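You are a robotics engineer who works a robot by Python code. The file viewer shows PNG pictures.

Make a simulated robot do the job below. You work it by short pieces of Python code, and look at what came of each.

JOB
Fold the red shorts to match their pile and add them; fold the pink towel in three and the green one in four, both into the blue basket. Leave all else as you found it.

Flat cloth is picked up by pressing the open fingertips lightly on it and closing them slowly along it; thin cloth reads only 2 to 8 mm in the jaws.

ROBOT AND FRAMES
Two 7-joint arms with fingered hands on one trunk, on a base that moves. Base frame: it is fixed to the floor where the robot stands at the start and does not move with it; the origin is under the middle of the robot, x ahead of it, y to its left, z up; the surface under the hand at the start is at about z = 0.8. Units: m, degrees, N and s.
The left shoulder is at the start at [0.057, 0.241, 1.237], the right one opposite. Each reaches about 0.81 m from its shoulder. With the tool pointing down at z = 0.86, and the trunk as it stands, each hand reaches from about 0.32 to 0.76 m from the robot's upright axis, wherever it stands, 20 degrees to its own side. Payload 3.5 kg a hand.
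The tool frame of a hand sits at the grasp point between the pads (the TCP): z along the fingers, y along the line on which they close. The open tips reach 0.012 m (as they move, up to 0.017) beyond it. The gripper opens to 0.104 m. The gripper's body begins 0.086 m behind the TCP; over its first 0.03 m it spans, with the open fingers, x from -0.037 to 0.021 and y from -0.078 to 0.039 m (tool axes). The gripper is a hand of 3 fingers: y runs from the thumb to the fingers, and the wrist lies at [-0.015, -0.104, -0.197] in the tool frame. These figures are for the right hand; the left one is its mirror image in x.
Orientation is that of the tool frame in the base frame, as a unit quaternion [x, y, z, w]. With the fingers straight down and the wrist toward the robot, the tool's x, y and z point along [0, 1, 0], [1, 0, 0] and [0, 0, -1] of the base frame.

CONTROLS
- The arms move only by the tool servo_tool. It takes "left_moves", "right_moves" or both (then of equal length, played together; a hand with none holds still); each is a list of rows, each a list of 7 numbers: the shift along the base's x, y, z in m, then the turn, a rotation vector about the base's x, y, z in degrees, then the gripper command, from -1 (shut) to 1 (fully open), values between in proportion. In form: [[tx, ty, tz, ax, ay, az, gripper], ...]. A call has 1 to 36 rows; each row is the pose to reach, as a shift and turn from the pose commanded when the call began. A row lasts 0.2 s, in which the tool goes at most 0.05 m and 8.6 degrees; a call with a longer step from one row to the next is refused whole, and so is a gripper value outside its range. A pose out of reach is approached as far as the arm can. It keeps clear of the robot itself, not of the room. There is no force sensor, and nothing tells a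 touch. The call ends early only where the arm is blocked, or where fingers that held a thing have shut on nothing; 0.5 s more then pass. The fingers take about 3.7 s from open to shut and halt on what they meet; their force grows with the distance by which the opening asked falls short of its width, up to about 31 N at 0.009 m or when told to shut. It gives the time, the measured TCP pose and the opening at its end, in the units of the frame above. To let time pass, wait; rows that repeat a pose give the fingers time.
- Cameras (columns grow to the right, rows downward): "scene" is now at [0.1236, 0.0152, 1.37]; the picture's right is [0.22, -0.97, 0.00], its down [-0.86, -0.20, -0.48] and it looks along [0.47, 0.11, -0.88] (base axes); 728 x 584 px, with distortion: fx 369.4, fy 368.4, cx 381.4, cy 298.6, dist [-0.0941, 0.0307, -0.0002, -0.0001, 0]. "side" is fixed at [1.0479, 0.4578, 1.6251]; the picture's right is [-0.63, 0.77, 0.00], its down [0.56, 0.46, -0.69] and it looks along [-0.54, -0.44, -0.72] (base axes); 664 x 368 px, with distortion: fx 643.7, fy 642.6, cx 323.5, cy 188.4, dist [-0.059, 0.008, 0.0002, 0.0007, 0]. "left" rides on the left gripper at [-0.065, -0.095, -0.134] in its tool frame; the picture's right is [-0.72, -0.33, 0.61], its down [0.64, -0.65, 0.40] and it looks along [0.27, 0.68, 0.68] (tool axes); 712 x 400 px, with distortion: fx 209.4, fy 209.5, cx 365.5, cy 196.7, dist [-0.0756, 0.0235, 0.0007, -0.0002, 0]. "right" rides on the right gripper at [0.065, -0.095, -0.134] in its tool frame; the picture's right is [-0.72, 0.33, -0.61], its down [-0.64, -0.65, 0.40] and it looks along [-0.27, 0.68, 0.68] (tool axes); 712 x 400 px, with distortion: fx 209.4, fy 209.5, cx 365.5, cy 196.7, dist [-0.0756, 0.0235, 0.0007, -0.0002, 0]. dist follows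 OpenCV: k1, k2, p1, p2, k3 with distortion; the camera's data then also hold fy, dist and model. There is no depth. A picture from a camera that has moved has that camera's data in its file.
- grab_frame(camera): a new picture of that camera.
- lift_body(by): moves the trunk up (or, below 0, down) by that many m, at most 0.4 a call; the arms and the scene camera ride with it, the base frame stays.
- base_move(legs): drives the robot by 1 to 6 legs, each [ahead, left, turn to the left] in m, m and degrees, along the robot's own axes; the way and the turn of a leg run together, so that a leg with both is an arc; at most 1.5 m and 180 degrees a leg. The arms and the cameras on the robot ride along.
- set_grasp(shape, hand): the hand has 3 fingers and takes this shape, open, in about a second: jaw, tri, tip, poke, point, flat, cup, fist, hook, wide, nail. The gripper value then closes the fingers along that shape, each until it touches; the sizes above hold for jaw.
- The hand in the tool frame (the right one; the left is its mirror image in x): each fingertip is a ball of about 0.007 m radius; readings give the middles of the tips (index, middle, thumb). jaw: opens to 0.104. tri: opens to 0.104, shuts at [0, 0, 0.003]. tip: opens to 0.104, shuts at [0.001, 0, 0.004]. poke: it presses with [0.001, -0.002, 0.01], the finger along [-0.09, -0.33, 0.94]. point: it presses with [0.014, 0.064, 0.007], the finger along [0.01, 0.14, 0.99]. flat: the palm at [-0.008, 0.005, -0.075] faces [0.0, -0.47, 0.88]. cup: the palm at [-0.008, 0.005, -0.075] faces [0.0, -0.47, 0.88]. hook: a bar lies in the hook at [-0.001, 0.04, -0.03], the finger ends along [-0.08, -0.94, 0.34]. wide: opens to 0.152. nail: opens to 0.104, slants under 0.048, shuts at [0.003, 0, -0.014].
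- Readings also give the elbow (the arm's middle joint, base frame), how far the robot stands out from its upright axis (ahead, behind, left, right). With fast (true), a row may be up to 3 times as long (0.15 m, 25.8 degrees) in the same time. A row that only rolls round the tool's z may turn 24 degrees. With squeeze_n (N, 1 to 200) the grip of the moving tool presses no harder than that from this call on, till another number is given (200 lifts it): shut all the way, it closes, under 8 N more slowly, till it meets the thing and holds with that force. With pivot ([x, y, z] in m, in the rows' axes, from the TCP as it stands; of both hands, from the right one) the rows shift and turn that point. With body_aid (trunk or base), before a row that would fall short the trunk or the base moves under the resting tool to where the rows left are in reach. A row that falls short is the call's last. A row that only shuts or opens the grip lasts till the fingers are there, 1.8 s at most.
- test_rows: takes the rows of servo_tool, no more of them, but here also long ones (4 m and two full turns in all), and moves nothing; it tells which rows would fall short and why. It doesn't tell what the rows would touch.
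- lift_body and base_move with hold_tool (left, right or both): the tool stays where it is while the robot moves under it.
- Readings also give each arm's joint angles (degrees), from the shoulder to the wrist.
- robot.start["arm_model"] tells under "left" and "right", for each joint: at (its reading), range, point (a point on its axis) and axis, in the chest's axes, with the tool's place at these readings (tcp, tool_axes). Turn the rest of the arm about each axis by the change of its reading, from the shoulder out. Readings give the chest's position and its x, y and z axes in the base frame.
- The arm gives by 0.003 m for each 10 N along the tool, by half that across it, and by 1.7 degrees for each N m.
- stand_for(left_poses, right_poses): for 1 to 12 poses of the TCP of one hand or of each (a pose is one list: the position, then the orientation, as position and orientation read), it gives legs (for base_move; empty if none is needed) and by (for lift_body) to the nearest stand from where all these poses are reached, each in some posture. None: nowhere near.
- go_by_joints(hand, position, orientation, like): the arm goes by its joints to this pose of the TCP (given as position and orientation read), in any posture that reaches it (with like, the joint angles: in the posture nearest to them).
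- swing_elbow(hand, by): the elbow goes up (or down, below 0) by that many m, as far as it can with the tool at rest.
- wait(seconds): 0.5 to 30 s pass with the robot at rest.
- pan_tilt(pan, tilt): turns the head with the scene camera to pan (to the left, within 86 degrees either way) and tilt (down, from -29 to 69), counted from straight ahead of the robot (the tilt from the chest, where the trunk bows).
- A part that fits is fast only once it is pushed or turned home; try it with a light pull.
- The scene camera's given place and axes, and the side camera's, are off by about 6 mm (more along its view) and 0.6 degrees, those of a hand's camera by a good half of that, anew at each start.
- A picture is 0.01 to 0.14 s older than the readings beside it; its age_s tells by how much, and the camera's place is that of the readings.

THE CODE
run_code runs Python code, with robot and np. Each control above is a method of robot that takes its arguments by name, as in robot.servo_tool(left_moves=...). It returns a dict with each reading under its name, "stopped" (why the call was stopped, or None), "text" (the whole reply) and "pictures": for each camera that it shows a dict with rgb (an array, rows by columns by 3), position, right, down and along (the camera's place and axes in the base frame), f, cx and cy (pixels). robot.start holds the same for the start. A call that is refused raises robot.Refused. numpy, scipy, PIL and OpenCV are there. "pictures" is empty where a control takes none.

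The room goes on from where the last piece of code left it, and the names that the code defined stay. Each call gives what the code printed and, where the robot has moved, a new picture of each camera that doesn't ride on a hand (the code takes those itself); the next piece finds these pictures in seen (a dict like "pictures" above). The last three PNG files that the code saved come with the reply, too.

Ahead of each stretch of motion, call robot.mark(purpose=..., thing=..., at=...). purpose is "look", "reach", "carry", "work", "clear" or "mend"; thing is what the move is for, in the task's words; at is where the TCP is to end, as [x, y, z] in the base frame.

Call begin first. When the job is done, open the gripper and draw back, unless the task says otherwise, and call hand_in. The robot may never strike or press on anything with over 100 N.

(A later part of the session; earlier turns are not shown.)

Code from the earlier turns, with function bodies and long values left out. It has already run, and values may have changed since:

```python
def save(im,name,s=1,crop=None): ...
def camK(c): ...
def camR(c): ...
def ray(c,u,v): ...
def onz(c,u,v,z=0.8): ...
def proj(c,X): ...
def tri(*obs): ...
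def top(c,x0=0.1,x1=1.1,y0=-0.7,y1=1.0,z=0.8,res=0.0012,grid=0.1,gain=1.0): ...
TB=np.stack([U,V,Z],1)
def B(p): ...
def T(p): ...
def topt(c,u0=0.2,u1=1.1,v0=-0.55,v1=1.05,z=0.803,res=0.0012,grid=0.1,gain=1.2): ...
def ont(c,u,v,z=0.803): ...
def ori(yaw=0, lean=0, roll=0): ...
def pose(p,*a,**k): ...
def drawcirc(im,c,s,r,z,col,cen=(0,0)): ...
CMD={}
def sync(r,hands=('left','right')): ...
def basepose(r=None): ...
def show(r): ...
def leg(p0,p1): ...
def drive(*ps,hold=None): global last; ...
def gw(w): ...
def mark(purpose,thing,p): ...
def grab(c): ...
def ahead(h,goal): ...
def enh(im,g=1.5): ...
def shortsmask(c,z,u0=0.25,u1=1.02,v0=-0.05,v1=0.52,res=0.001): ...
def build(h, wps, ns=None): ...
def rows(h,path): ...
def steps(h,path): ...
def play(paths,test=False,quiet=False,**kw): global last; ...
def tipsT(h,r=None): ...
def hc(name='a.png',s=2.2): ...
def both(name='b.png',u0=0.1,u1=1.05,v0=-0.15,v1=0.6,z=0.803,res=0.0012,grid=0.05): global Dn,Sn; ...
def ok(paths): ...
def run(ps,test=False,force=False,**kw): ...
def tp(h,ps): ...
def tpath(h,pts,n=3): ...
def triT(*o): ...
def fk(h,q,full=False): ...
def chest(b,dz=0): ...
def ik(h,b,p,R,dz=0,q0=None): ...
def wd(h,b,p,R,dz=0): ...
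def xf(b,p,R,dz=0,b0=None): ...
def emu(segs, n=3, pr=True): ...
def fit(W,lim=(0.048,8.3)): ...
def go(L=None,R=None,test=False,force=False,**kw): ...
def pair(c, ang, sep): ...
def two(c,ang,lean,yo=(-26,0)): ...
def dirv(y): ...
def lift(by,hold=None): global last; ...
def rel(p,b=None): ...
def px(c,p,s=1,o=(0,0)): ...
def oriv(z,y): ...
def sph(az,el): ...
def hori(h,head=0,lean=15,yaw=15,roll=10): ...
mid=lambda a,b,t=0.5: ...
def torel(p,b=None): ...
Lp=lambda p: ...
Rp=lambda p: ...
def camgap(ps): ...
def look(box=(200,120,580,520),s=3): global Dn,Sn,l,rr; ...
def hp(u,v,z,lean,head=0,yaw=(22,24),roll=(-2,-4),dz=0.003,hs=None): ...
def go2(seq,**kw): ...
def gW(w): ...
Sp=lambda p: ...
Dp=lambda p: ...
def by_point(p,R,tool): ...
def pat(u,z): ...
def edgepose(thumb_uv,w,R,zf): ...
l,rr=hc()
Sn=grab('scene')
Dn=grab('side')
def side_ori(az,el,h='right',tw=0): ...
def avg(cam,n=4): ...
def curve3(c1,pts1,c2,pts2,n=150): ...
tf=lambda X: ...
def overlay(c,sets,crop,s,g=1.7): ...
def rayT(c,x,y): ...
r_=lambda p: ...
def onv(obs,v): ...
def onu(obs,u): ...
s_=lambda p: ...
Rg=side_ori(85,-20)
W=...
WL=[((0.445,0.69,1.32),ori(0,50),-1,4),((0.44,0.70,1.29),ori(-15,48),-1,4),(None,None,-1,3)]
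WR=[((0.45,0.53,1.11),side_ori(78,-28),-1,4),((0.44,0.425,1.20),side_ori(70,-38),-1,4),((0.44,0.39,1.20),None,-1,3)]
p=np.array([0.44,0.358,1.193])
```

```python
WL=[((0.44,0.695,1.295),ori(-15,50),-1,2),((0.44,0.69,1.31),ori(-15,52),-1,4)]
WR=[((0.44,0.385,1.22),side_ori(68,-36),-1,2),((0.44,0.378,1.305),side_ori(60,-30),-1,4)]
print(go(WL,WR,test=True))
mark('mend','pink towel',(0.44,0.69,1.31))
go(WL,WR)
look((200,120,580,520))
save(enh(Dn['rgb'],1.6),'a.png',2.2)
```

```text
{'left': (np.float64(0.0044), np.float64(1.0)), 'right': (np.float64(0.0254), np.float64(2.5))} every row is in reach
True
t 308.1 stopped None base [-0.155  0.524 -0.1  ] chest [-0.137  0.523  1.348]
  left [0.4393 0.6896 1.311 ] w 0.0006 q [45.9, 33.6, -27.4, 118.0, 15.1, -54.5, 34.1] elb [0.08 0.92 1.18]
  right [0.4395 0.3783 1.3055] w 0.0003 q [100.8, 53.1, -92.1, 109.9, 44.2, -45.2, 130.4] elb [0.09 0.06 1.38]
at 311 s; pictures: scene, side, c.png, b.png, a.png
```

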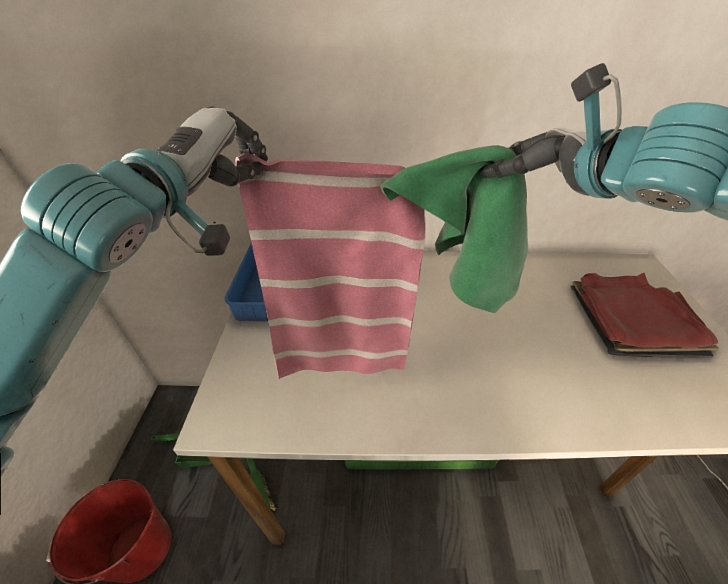

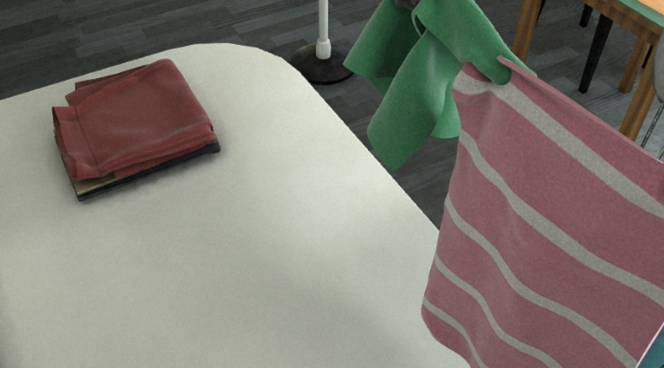

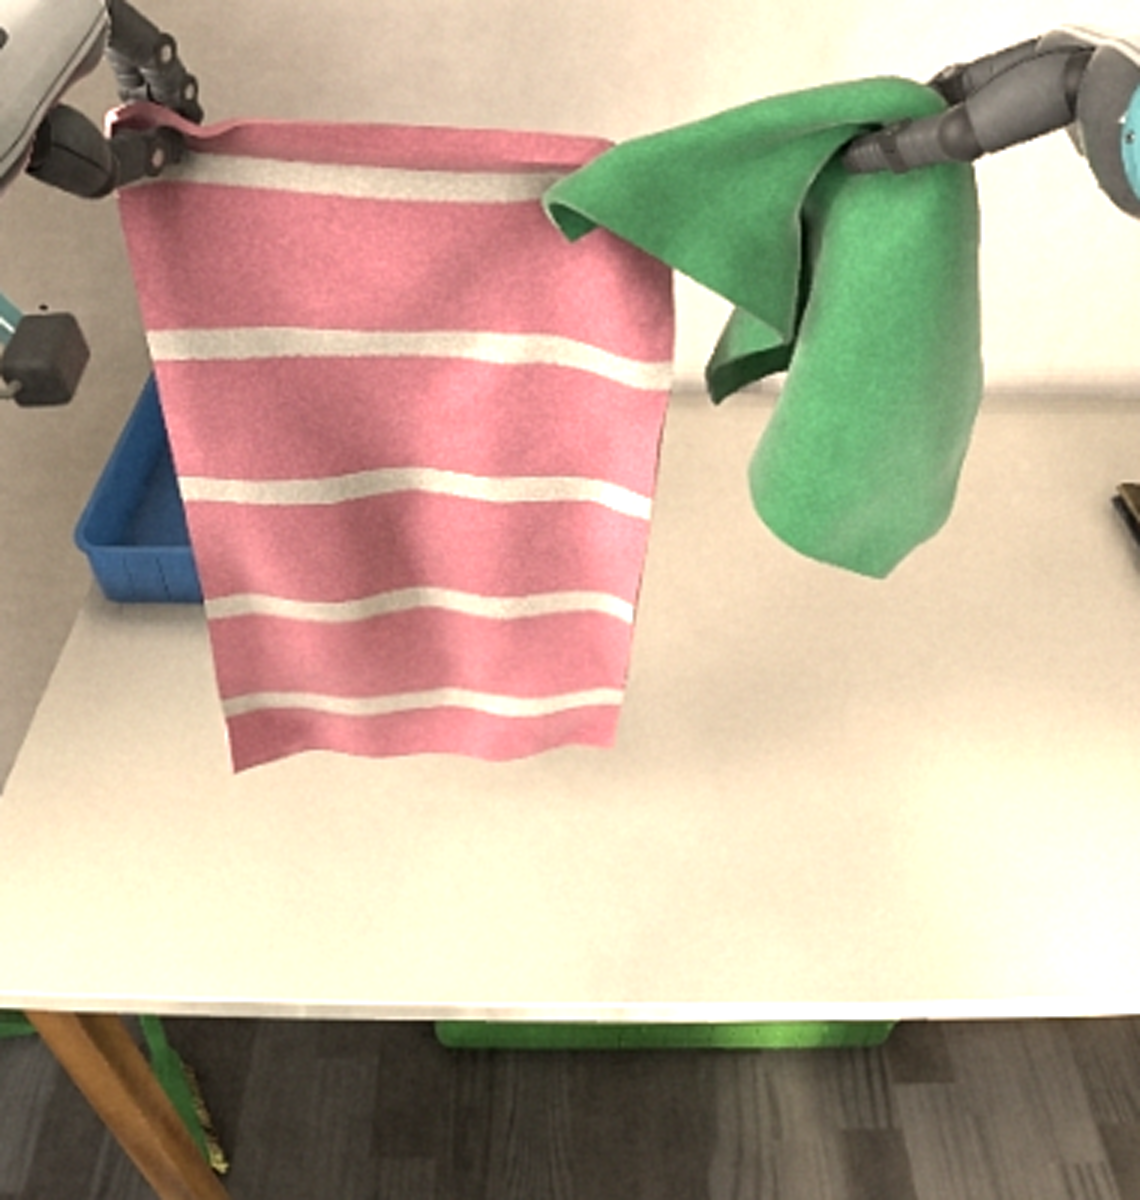

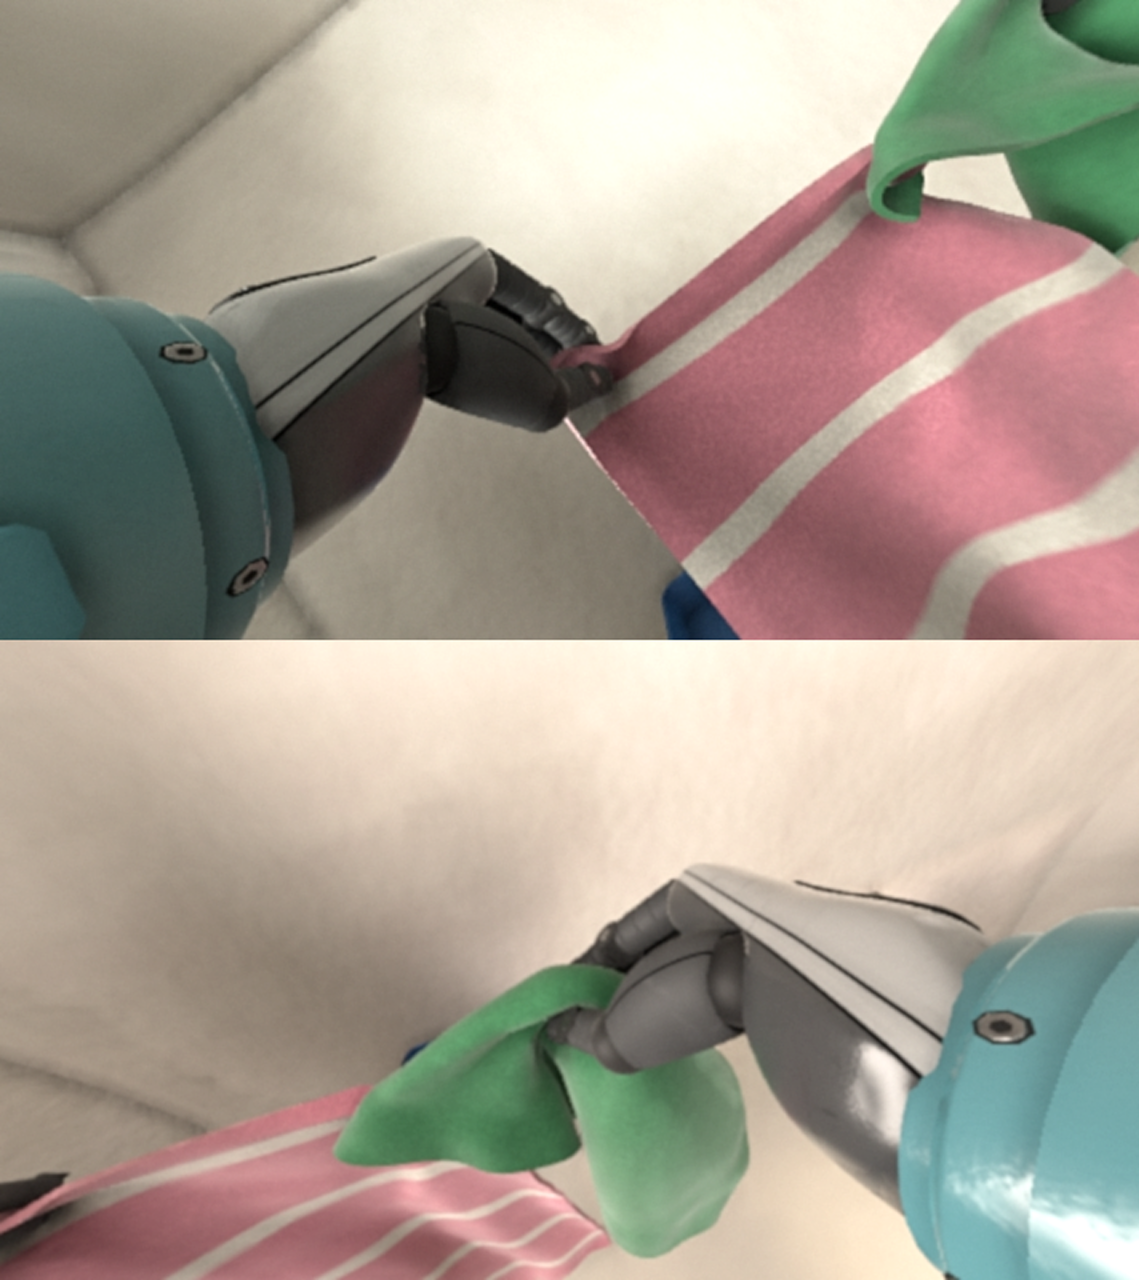

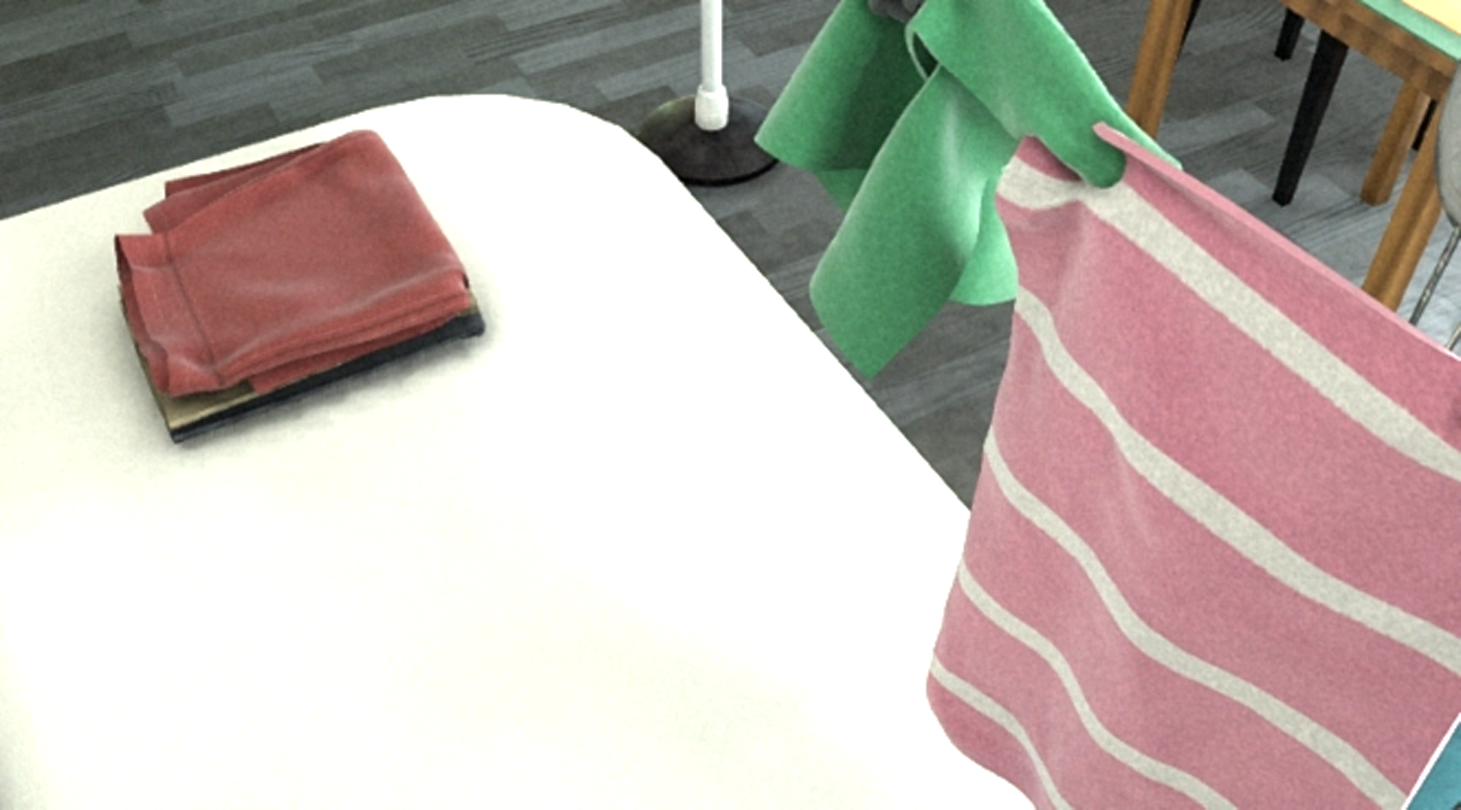

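```python
s_=lambda p:px(Sn,p,3,(200,120)); r_=lambda p:px(rr,(p[0],p[1]-640),1.6); d_=lambda p:px(Dn,p,2.2)
print('C',triT(s_((615,746)),r_((607,1244))))
print('snag',triT(s_((612,142)),d_((1098,128))))
for nm,a,b in [('stripe2 R',(672,376),(1018,305)),('stripe3 R',(651,506),(990,445)),('stripe4 R',(632,612),(961,570)),('stripe5 R',(623,696),(933,665))]:
    print(nm,triT(s_(a),d_(b)))
for nm,p in [('A',(108,115)),('s2L',(152,345)),('s3L',(183,487)),('s4L',(207,608)),('s5L',(225,708)),('D',(235,772)),('mid bottom',(430,755))]:
    print(nm,onu(s_(p),0.44).round(3))
print('B',onu(d_((1025,140)),0.45).round(3))
```

```text
C (array([0.4461, 0.4785, 0.8781]), array([0.006, 0.006]))
snag (array([0.4487, 0.4916, 1.3105]), array([0.0016, 0.0016]))
stripe2 R (array([0.4392, 0.4577, 1.19  ]), array([0.0004, 0.0004]))
stripe3 R (array([0.4425, 0.4622, 1.0999]), array([0.0008, 0.0008]))
stripe4 R (array([0.4492, 0.4673, 1.0067]), array([0.0012, 0.0012]))
stripe5 R (array([0.4552, 0.4677, 0.9179]), array([0.002, 0.002]))
A [0.44  0.714 1.328]
s2L [0.44  0.721 1.209]
s3L [0.44  0.726 1.116]
s4L [0.44  0.732 1.018]
s5L [0.44  0.74  0.921]
D [0.44  0.748 0.848]
mid bottom [0.44  0.604 0.87 ]
B [0.45  0.453 1.283]
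at 311 s; pictures: none, as the robot has not moved
```

```python
bs=(0.04,0.33,0)
def pair(u,z,lean,vL=0.478,sep=0.312,dzr=0.0,rollR=0):
    return {'left':(np.array([u,vL,z]),ori(-12,lean)),'right':(np.array([u,vL-sep,z+dzr]),ori(14,lean,rollR))}
print(ori(0,0,10).apply([0,0,1])@TB)
st={h:(ahead(h,bs),CMD[h][1]) for h in ('left','right')}
print(st['left'][0],st['right'][0])
emu([(bs,0,st),(bs,0,pair(0.72,1.30,55,rollR=15)),(bs,0,pair(0.81,1.27,60,rollR=10)),(bs,0,pair(0.70,1.17,50)),(bs,0,pair(0.55,1.02,35)),(bs,0,pair(0.43,0.90,22)),(bs,0,pair(0.37,0.825,15))],n=4)
```

```text
[ 1.20682301e-17  1.73648178e-01 -9.84807753e-01]
[0.63421883 0.49686028 1.31      ] [0.63476338 0.18486076 1.305     ]
True
at 314 s; pictures: scene, side
```

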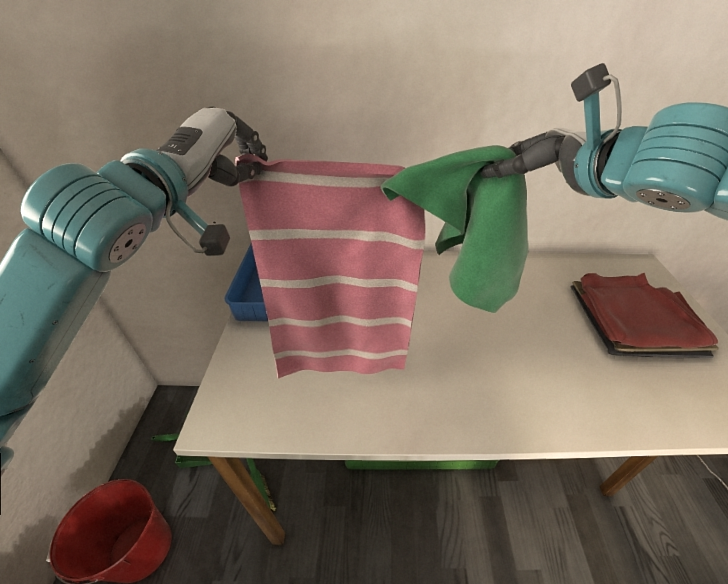

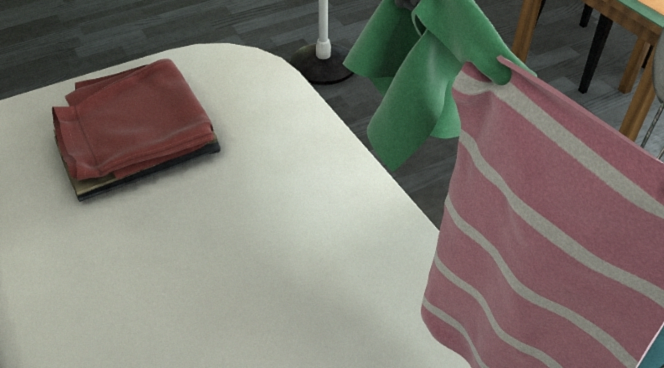

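```python
bs=(0.04,0.305,0)
mark('carry','pink towel',ahead('left',bs))
drive(bs)
print(CMD['left'][0],CMD['right'][0])
```

```text
t 316.8 stopped None base [ 0.043  0.306 -0.1  ] chest [0.062 0.302 1.348]
  left [0.6387 0.4702 1.3104] w 0.0006 q [45.9, 33.6, -27.4, 117.9, 15.0, -54.5, 34.1] elb [0.28 0.7  1.18]
  right [0.6398 0.159  1.3049] w 0.0003 q [100.8, 52.9, -92.0, 110.0, 43.8, -45.8, 130.8] elb [ 0.28 -0.16  1.38]
[0.63869337 0.47017846 1.3104    ] [0.63983651 0.15904634 1.3049    ]
at 317 s; pictures: scene, side
```

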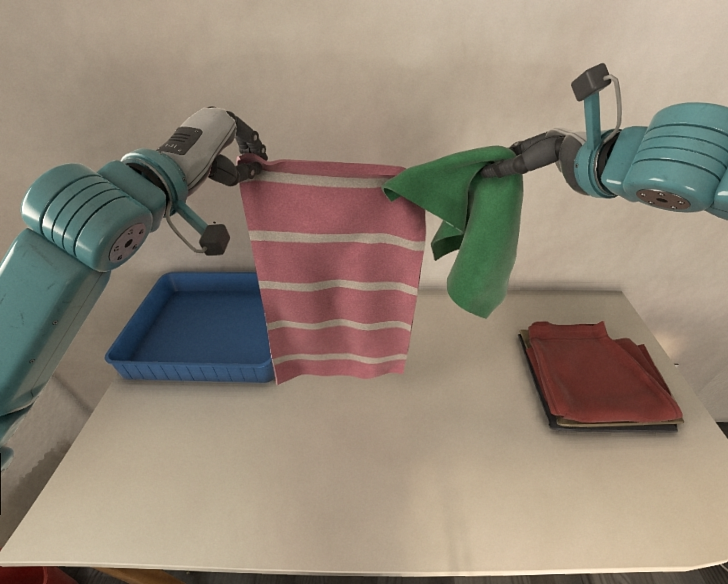

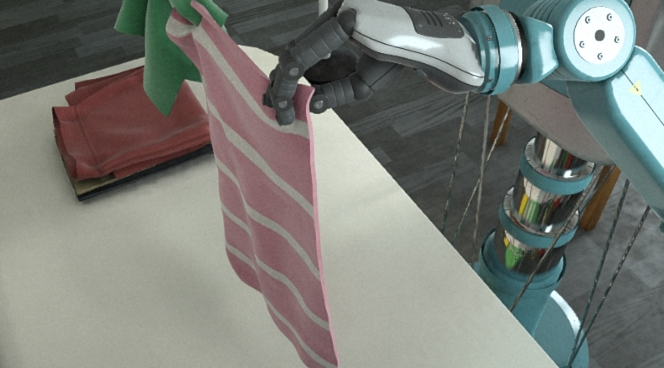

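```python
vL=0.46
seq=[(pair(0.72,1.30,55,vL+0.005,rollR=18),-1,4),(pair(0.815,1.275,60,vL,rollR=10),-1,5),(pair(0.775,1.228,56,vL,rollR=8),-1,3),(pair(0.665,1.125,46,vL,rollR=5),-1,4),(pair(0.545,1.01,35,vL),-1,4),(pair(0.43,0.895,23,vL),-1,4),(pair(0.36,0.828,15,vL,dzr=0.012),-1,4)]
mark('mend','pink towel',(0.36,vL,0.828))
go2(seq)
Sn=grab('scene');Dn=grab('side');save(enh(Dn['rgb'],1.3),'a.png',2)
```

```text
t 325.5 stopped None base [ 0.043  0.306 -0.1  ] chest [0.061 0.304 1.349]
  left [0.3579 0.4619 0.8284] w 0.0006 q [-22.0, 22.5, -27.2, 109.7, -24.7, -31.8, 41.1] elb [-0.01  0.65  1.08]
  right [0.3587 0.1501 0.841 ] w 0.0001 q [33.9, 47.2, -102.7, 112.6, -34.6, -61.9, 103.2] elb [ 0.19 -0.14  1.15]
at 327 s; pictures: scene, side, a.png
```

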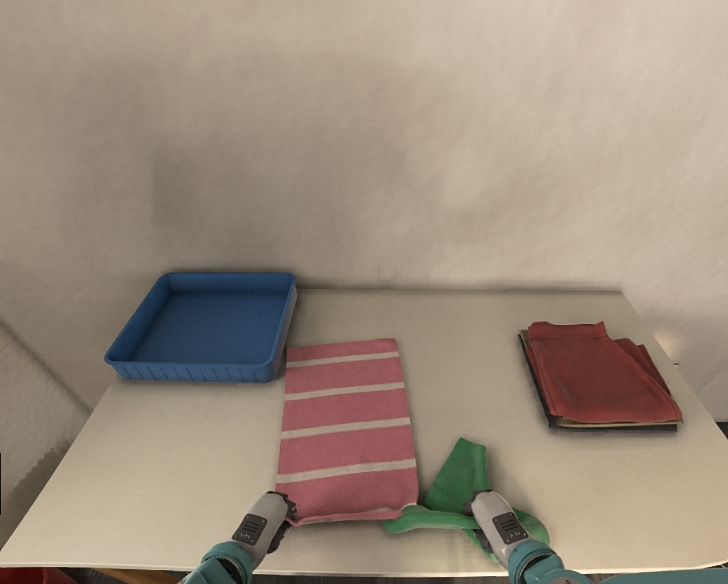

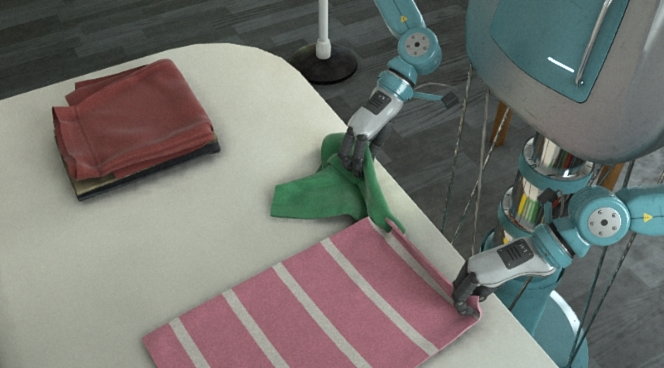

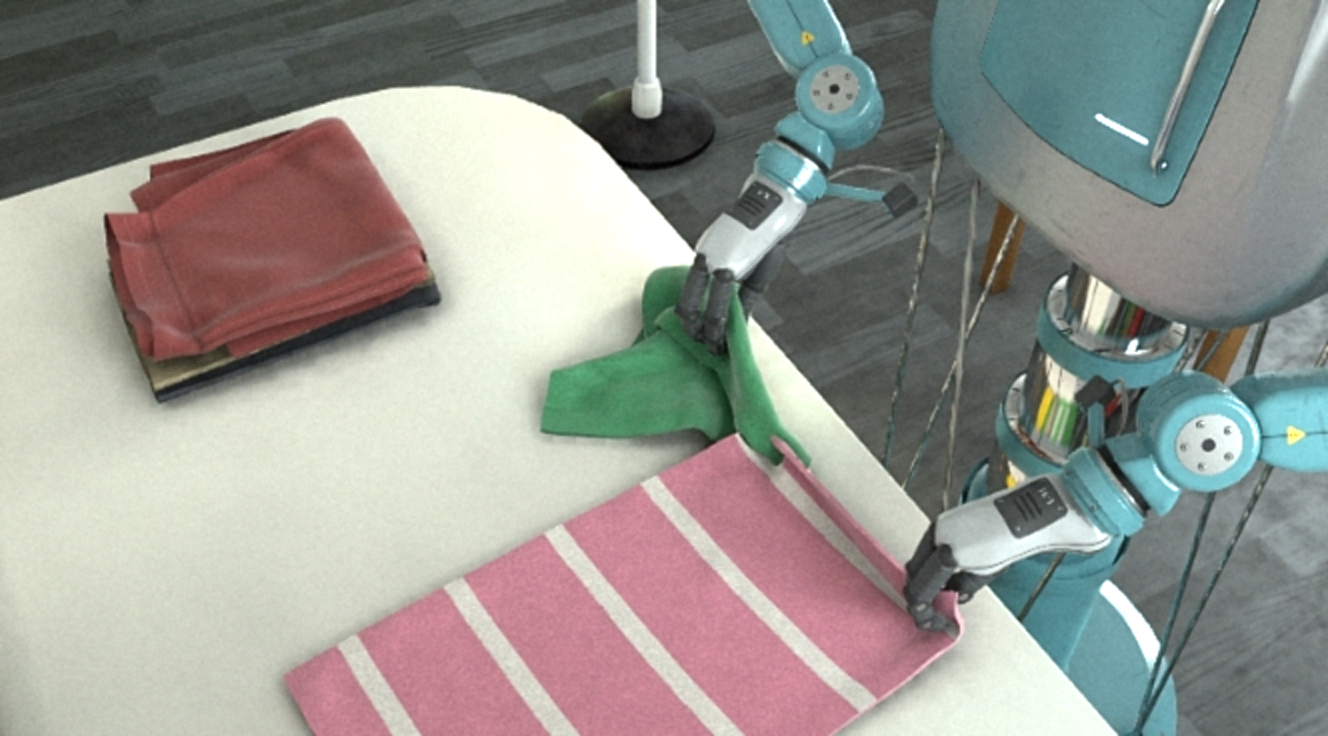

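```python
l=grab('left'); rr=grab('right')
save(np.vstack([enh(l['rgb'],1.3),enh(rr['rgb'],1.3)]),'b.png',1.8)
save(enh(Dn['rgb'],1.5),'a.png',8,(300,130,450,280))
save(np.hstack([topt(c,0.25,0.85,0.0,0.56,z=0.803,res=0.0008,grid=0.05) for c in (Sn,Dn)]),'c.png')
```

```text
at 330 s; pictures: b.png, a.png, c.png
```

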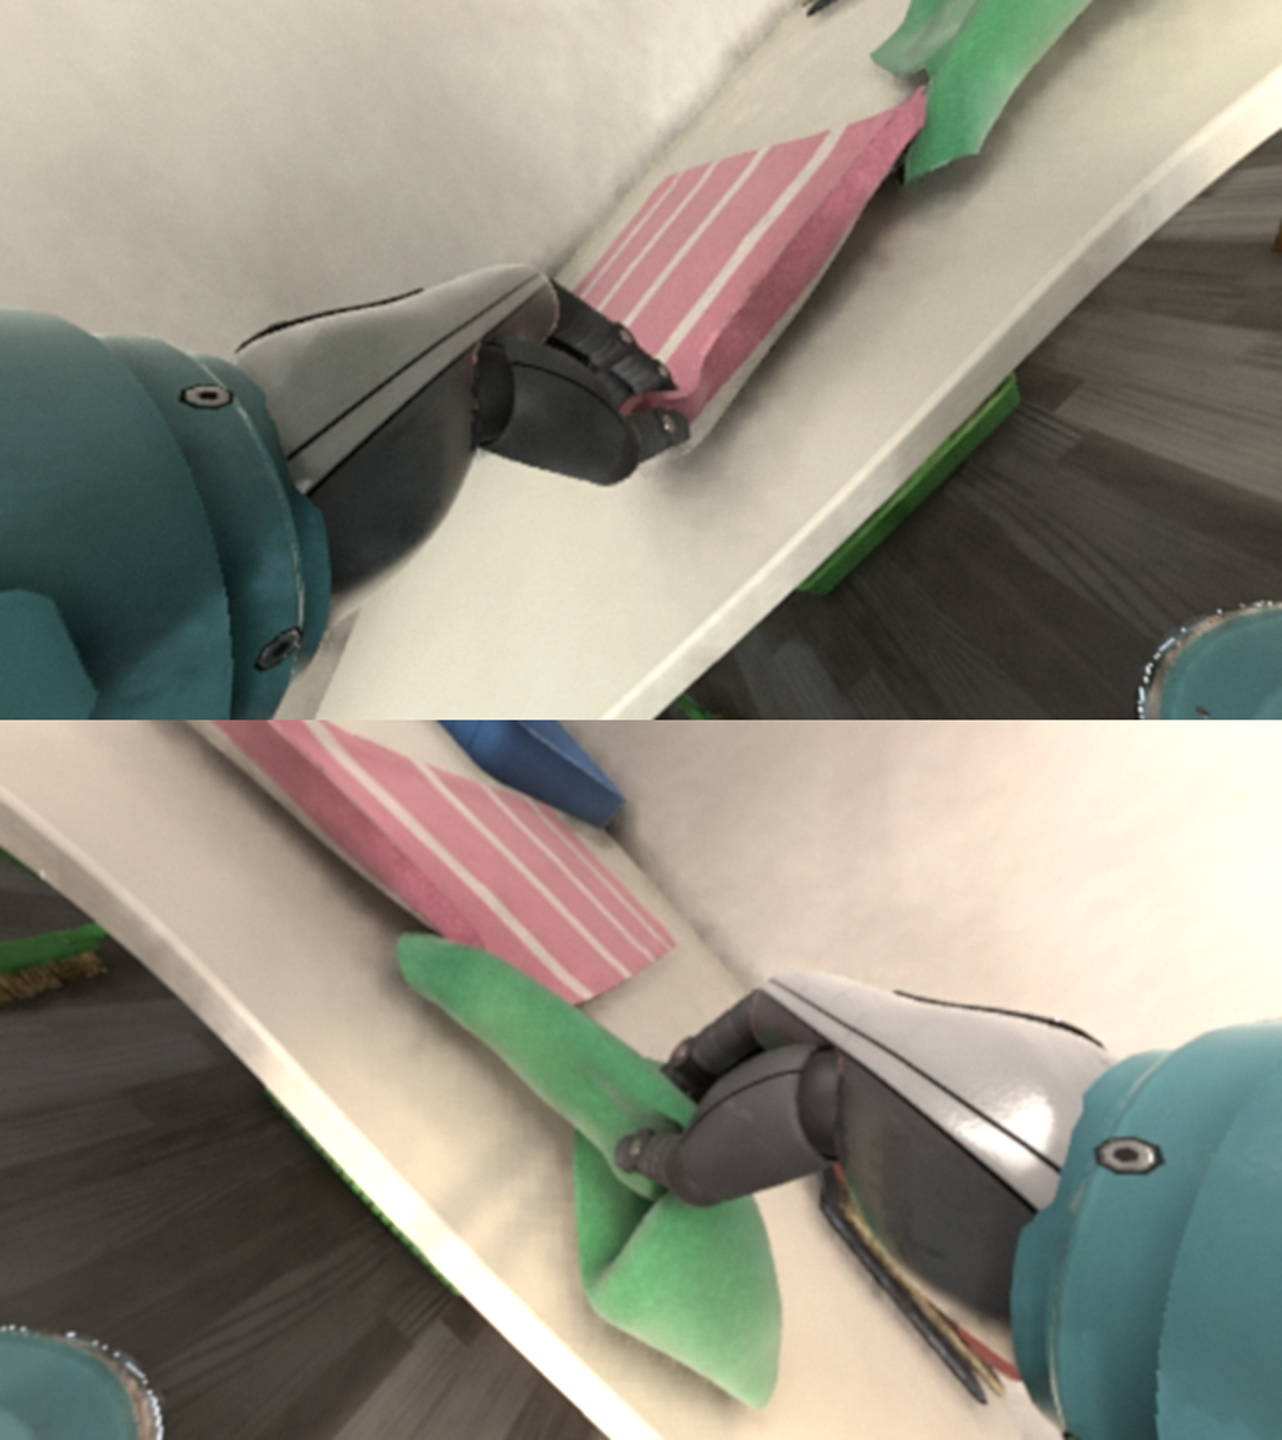

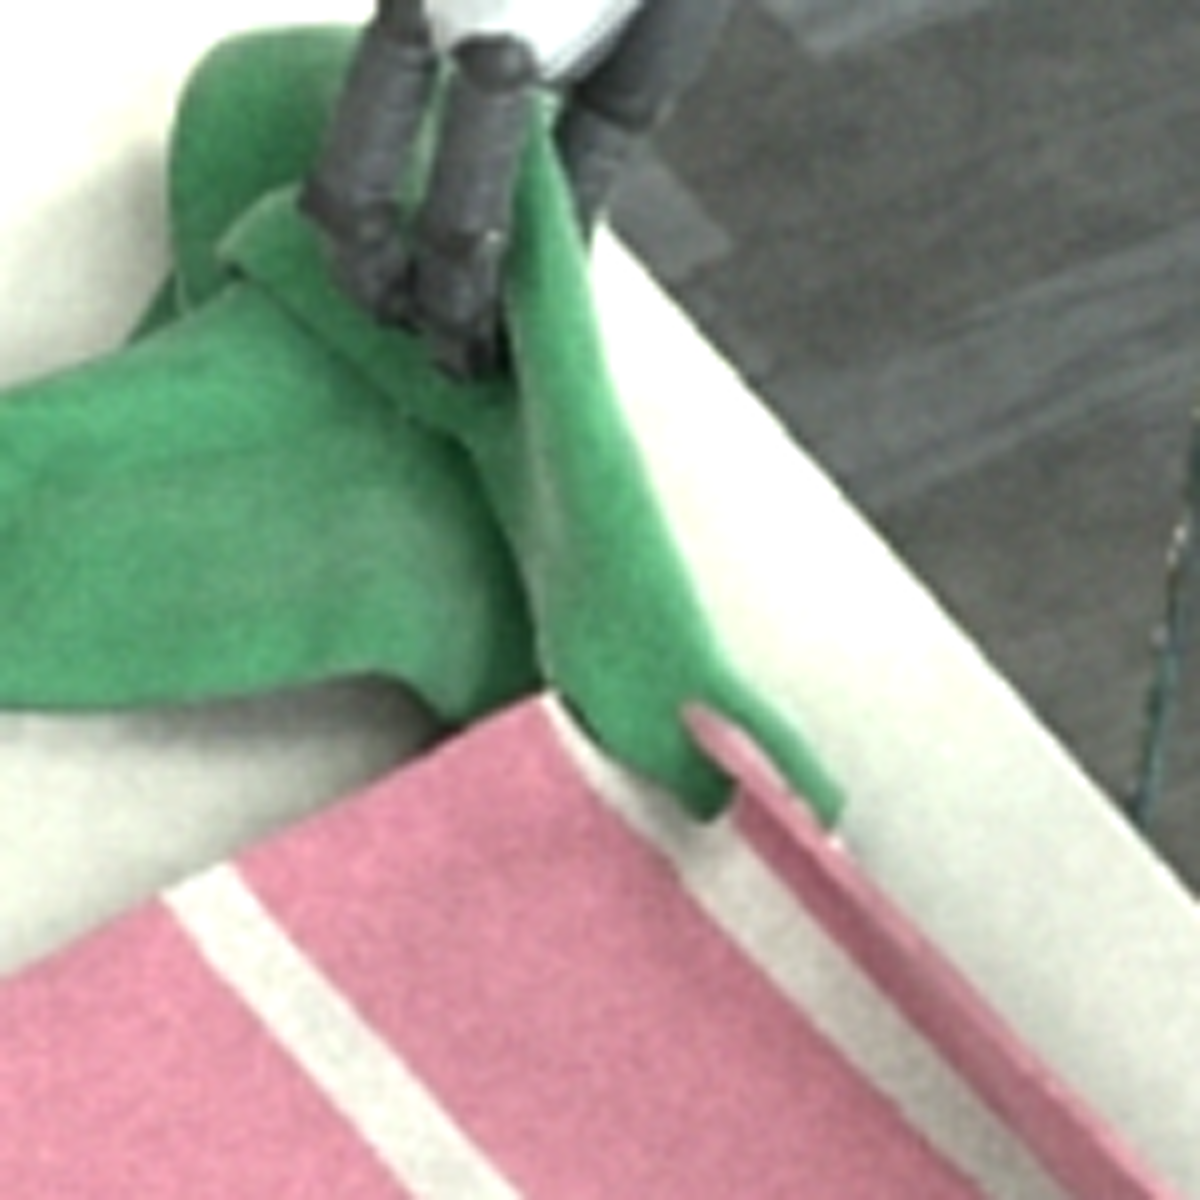

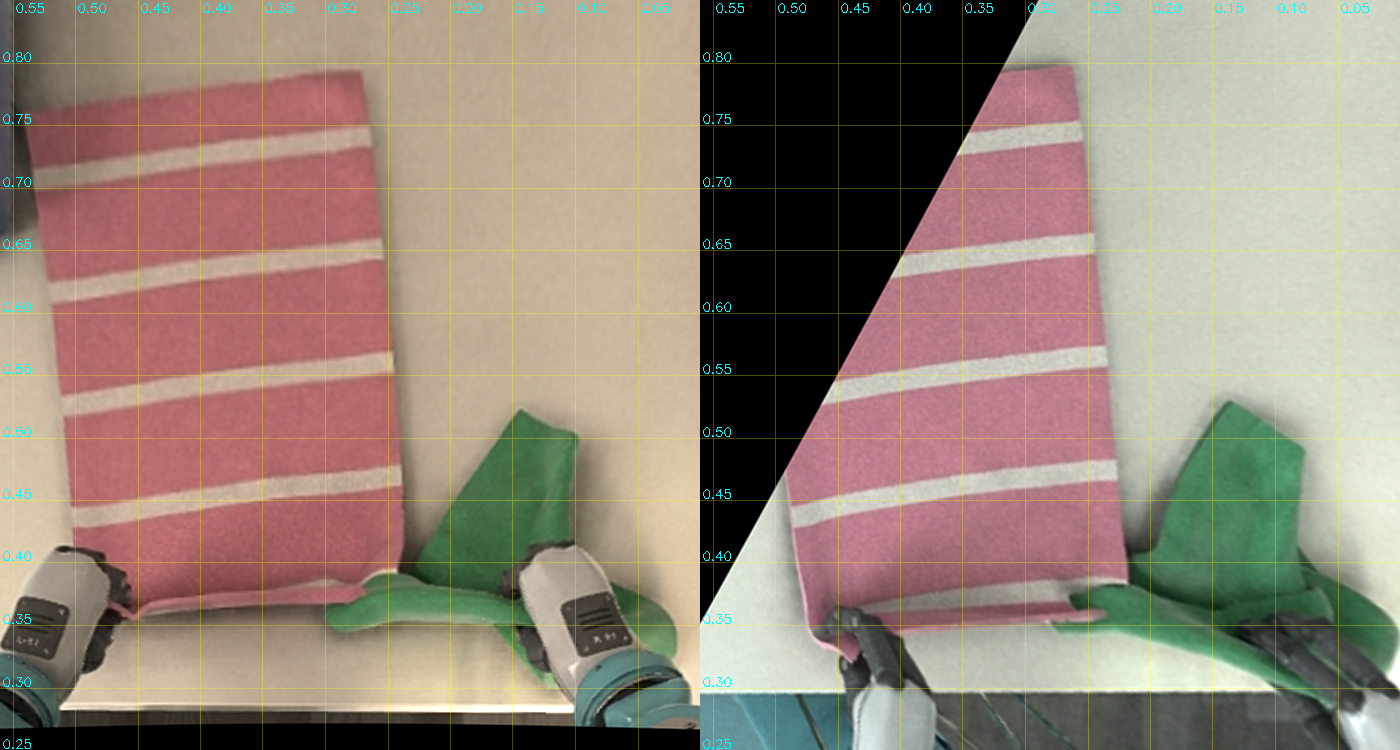

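```python
Rp=ori(-35,15,-22)
print(Rp.apply([0,0,1])@TB)
bs=(-0.09,0.306,0)
def P_(p,R): return (np.array(p,float),R)
emu([(bs,0,{'left':P_(CMD['left'][0],CMD['left'][1]),'right':P_(CMD['right'][0],CMD['right'][1])}),
     (bs,0,{'left':P_((0.32,0.46,0.85),ori(-12,15)),'right':P_(CMD['right'][0],CMD['right'][1])}),
     (bs,0,{'left':P_((0.41,0.26,0.86),Rp),'right':P_((0.31,0.16,0.86),ori(30,20,15))}),
     (bs,0,{'left':P_((0.41,0.25,0.808),Rp),'right':P_((0.31,0.16,0.86),ori(30,20,15))}),
     (bs,0,{'left':P_((0.41,0.25,0.808),Rp),'right':P_((0.255,0.15,0.89),ori(10,20,20))})],n=4)
ps={'left':[P_((0.41,0.25,0.808),Rp)]*2,'right':[P_((0.31,0.16,0.86),ori(30,20,15)),P_((0.255,0.15,0.89),ori(10,20,20))]}
print(camgap(ps))
```

```text
[-0.01829127 -0.44450252 -0.89559083]
True 
0.239
at 333 s; pictures: scene, side
```

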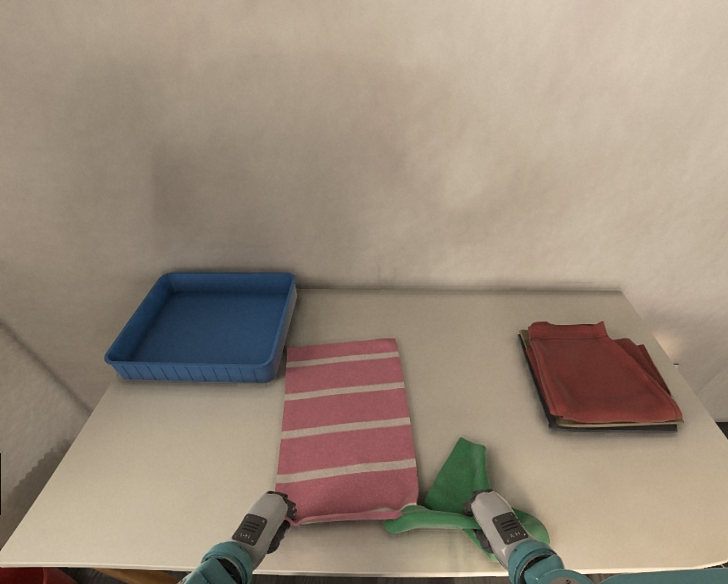

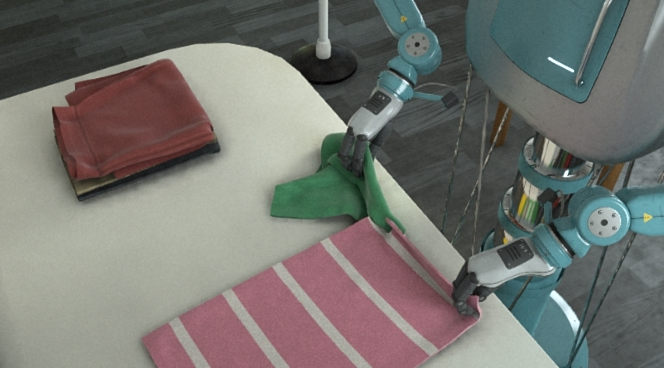

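```python
mark('mend','pink towel',(0.412,0.25,0.809))
drive(bs,hold='both')
pl=CMD['left'][0]; pr=CMD['right'][0]
WL=[(pl+[-0.012,0,-0.006],None,None,1),(pl+[-0.032,0,-0.006],None,gw(0.04),3),(pl+[-0.045,0,0.045],ori(-16,15,-4),gw(0.04),3),((0.41,0.30,0.885),Rp,gw(0.016),6),((0.412,0.252,0.835),Rp,gw(0.012),3),((0.412,0.25,0.809),Rp,gw(0.012),3)]
WR=[(pr+[-0.004,0.004,0],None,-1,1),(pr+[-0.012,0.008,0],None,-1,3),(pr+[-0.02,0.012,0.003],None,-1,3),((0.31,0.175,0.855),ori(18,20,15),-1,6),(None,None,-1,3),(None,None,-1,3)]
print(go(WL,WR,test=True))
go(WL,WR)
print(tipsT('left'))
l=grab('left'); rr=grab('right'); Dn=grab('side')
save(np.vstack([enh(l['rgb'],1.3),enh(rr['rgb'],1.3)]),'b.png',1.6)
save(enh(Dn['rgb'],1.5),'a.png',5,(260,80,520,320))
```

```text
t 337.5 stopped None base [-0.085  0.301  0.2  ] chest [-0.07   0.304  1.348]
  left [0.3602 0.4612 0.8286] w 0.0006 q [3.4, 21.4, -32.5, 91.9, -8.4, -34.0, 35.0] elb [-0.02  0.64  1.06]
  right [0.3607 0.1499 0.8409] w 0.0001 q [46.1, 40.4, -98.3, 94.8, -19.3, -46.0, 99.0] elb [ 0.12 -0.11  1.16]
{'left': (np.float64(0.0426), np.float64(4.89)), 'right': (np.float64(0.0079), np.float64(2.88))} every row is in reach
True
t 343.0 stopped None base [-0.085  0.301  0.2  ] chest [-0.072  0.304  1.349]
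  left [0.4134 0.2496 0.8139] w 0.0139 q [38.3, -1.6, -54.0, 32.4, 103.3, -21.6, -58.3] elb [0.14 0.51 1.11]
  right [0.3094 0.175  0.8553] w 0.0001 q [37.1, 47.4, -92.8, 99.5, -41.9, -31.4, 117.8] elb [ 0.08 -0.14  1.16]
[[0.41977652 0.23664632 0.81591335]
 [0.42952699 0.24968581 0.81076552]
 [0.40330717 0.25241857 0.81033782]]
at 343 s; pictures: scene, side, b.png, a.png
```

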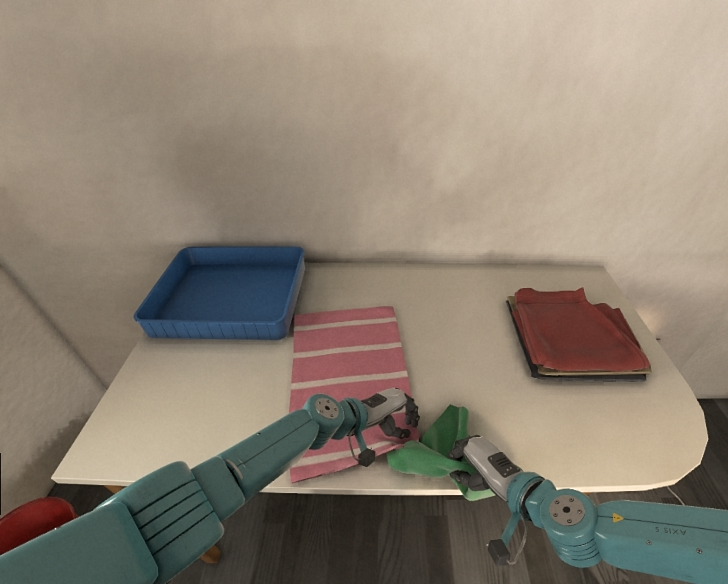

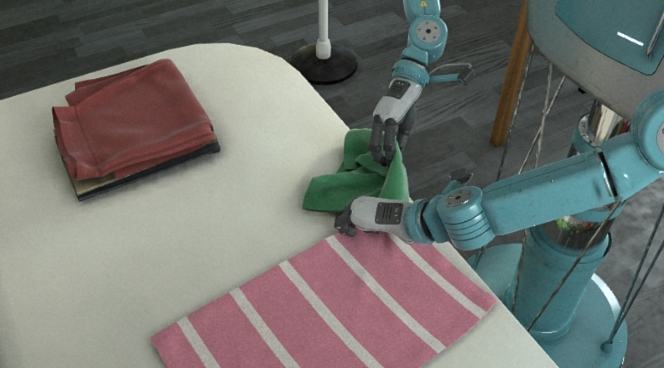

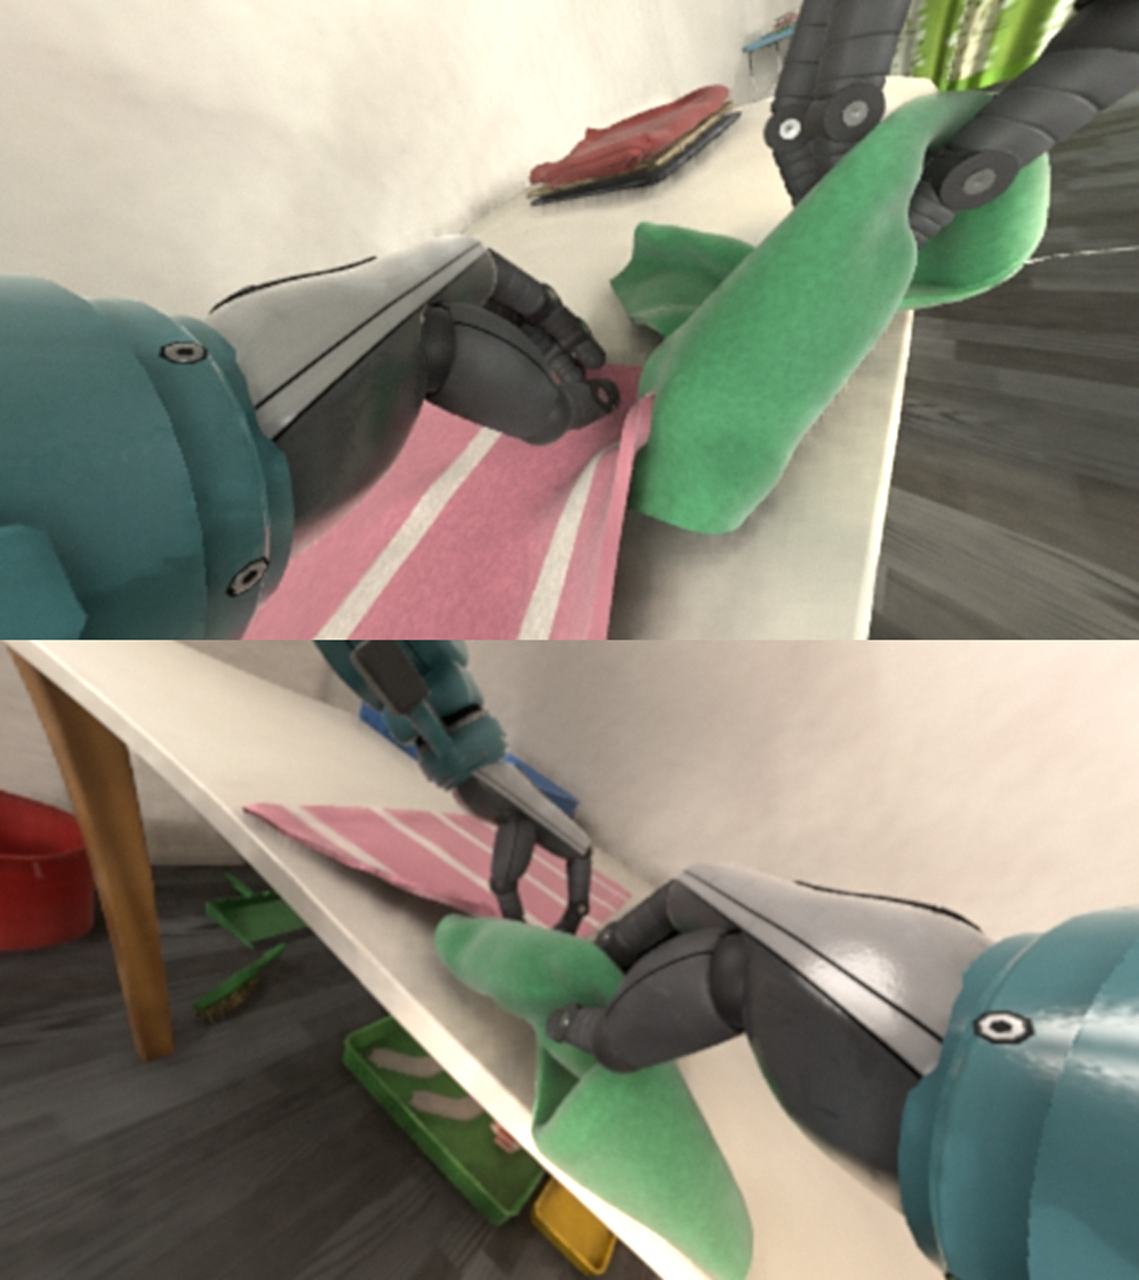

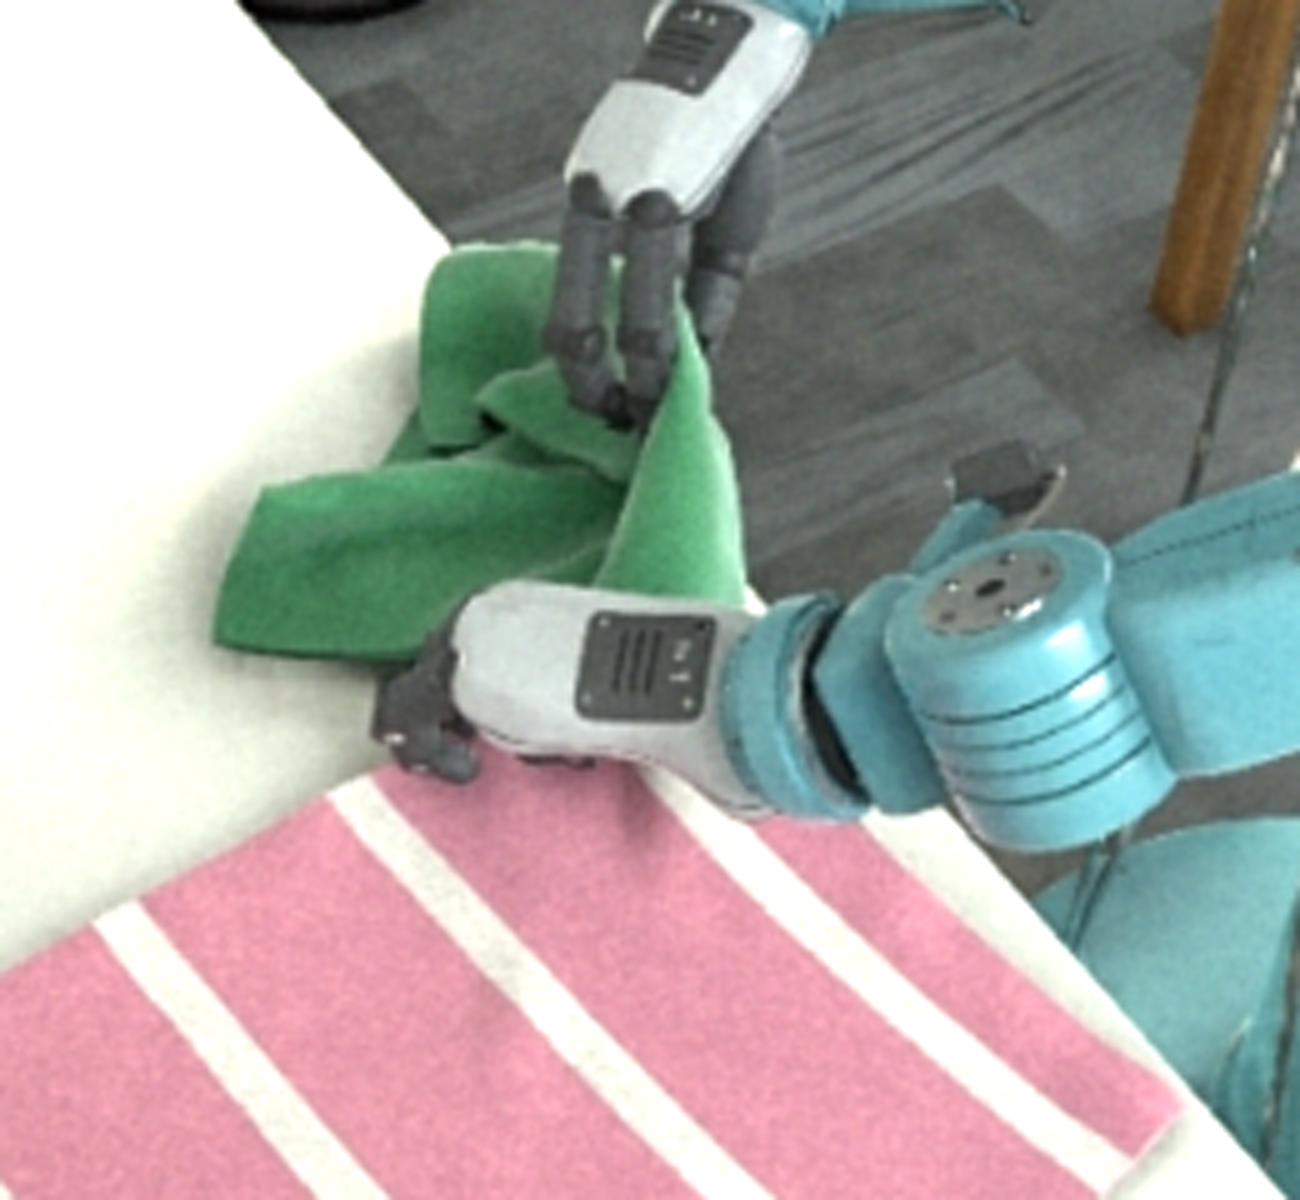

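```python
WR=[((0.265,0.185,0.86),ori(10,20,20),-1,4),((0.228,0.198,0.86),ori(5,20,22),-1,5)]
print(go(R=WR,test=True))
mark('mend','green towel',(0.228,0.198,0.86))
go(R=WR)
l=grab('left'); rr=grab('right'); Dn=grab('side')
save(np.vstack([enh(l['rgb'],1.3),enh(rr['rgb'],1.3)]),'b.png',1.6)
save(enh(Dn['rgb'],1.5),'a.png',5,(260,80,520,320))
```

```text
{'right': (np.float64(0.013), np.float64(1.96))} every row is in reach
True
t 345.4 stopped None base [-0.085  0.301  0.2  ] chest [-0.071  0.304  1.348]
  left [0.4097 0.2456 0.8131] w 0.0113 q [38.1, -1.4, -54.8, 33.4, 102.9, -21.5, -57.0] elb [0.14 0.51 1.11]
  right [0.2324 0.1969 0.8593] w 0.0003 q [23.1, 46.7, -91.0, 109.6, -50.1, -50.0, 123.7] elb [ 0.03 -0.14  1.13]
at 346 s; pictures: scene, side, b.png, a.png
```

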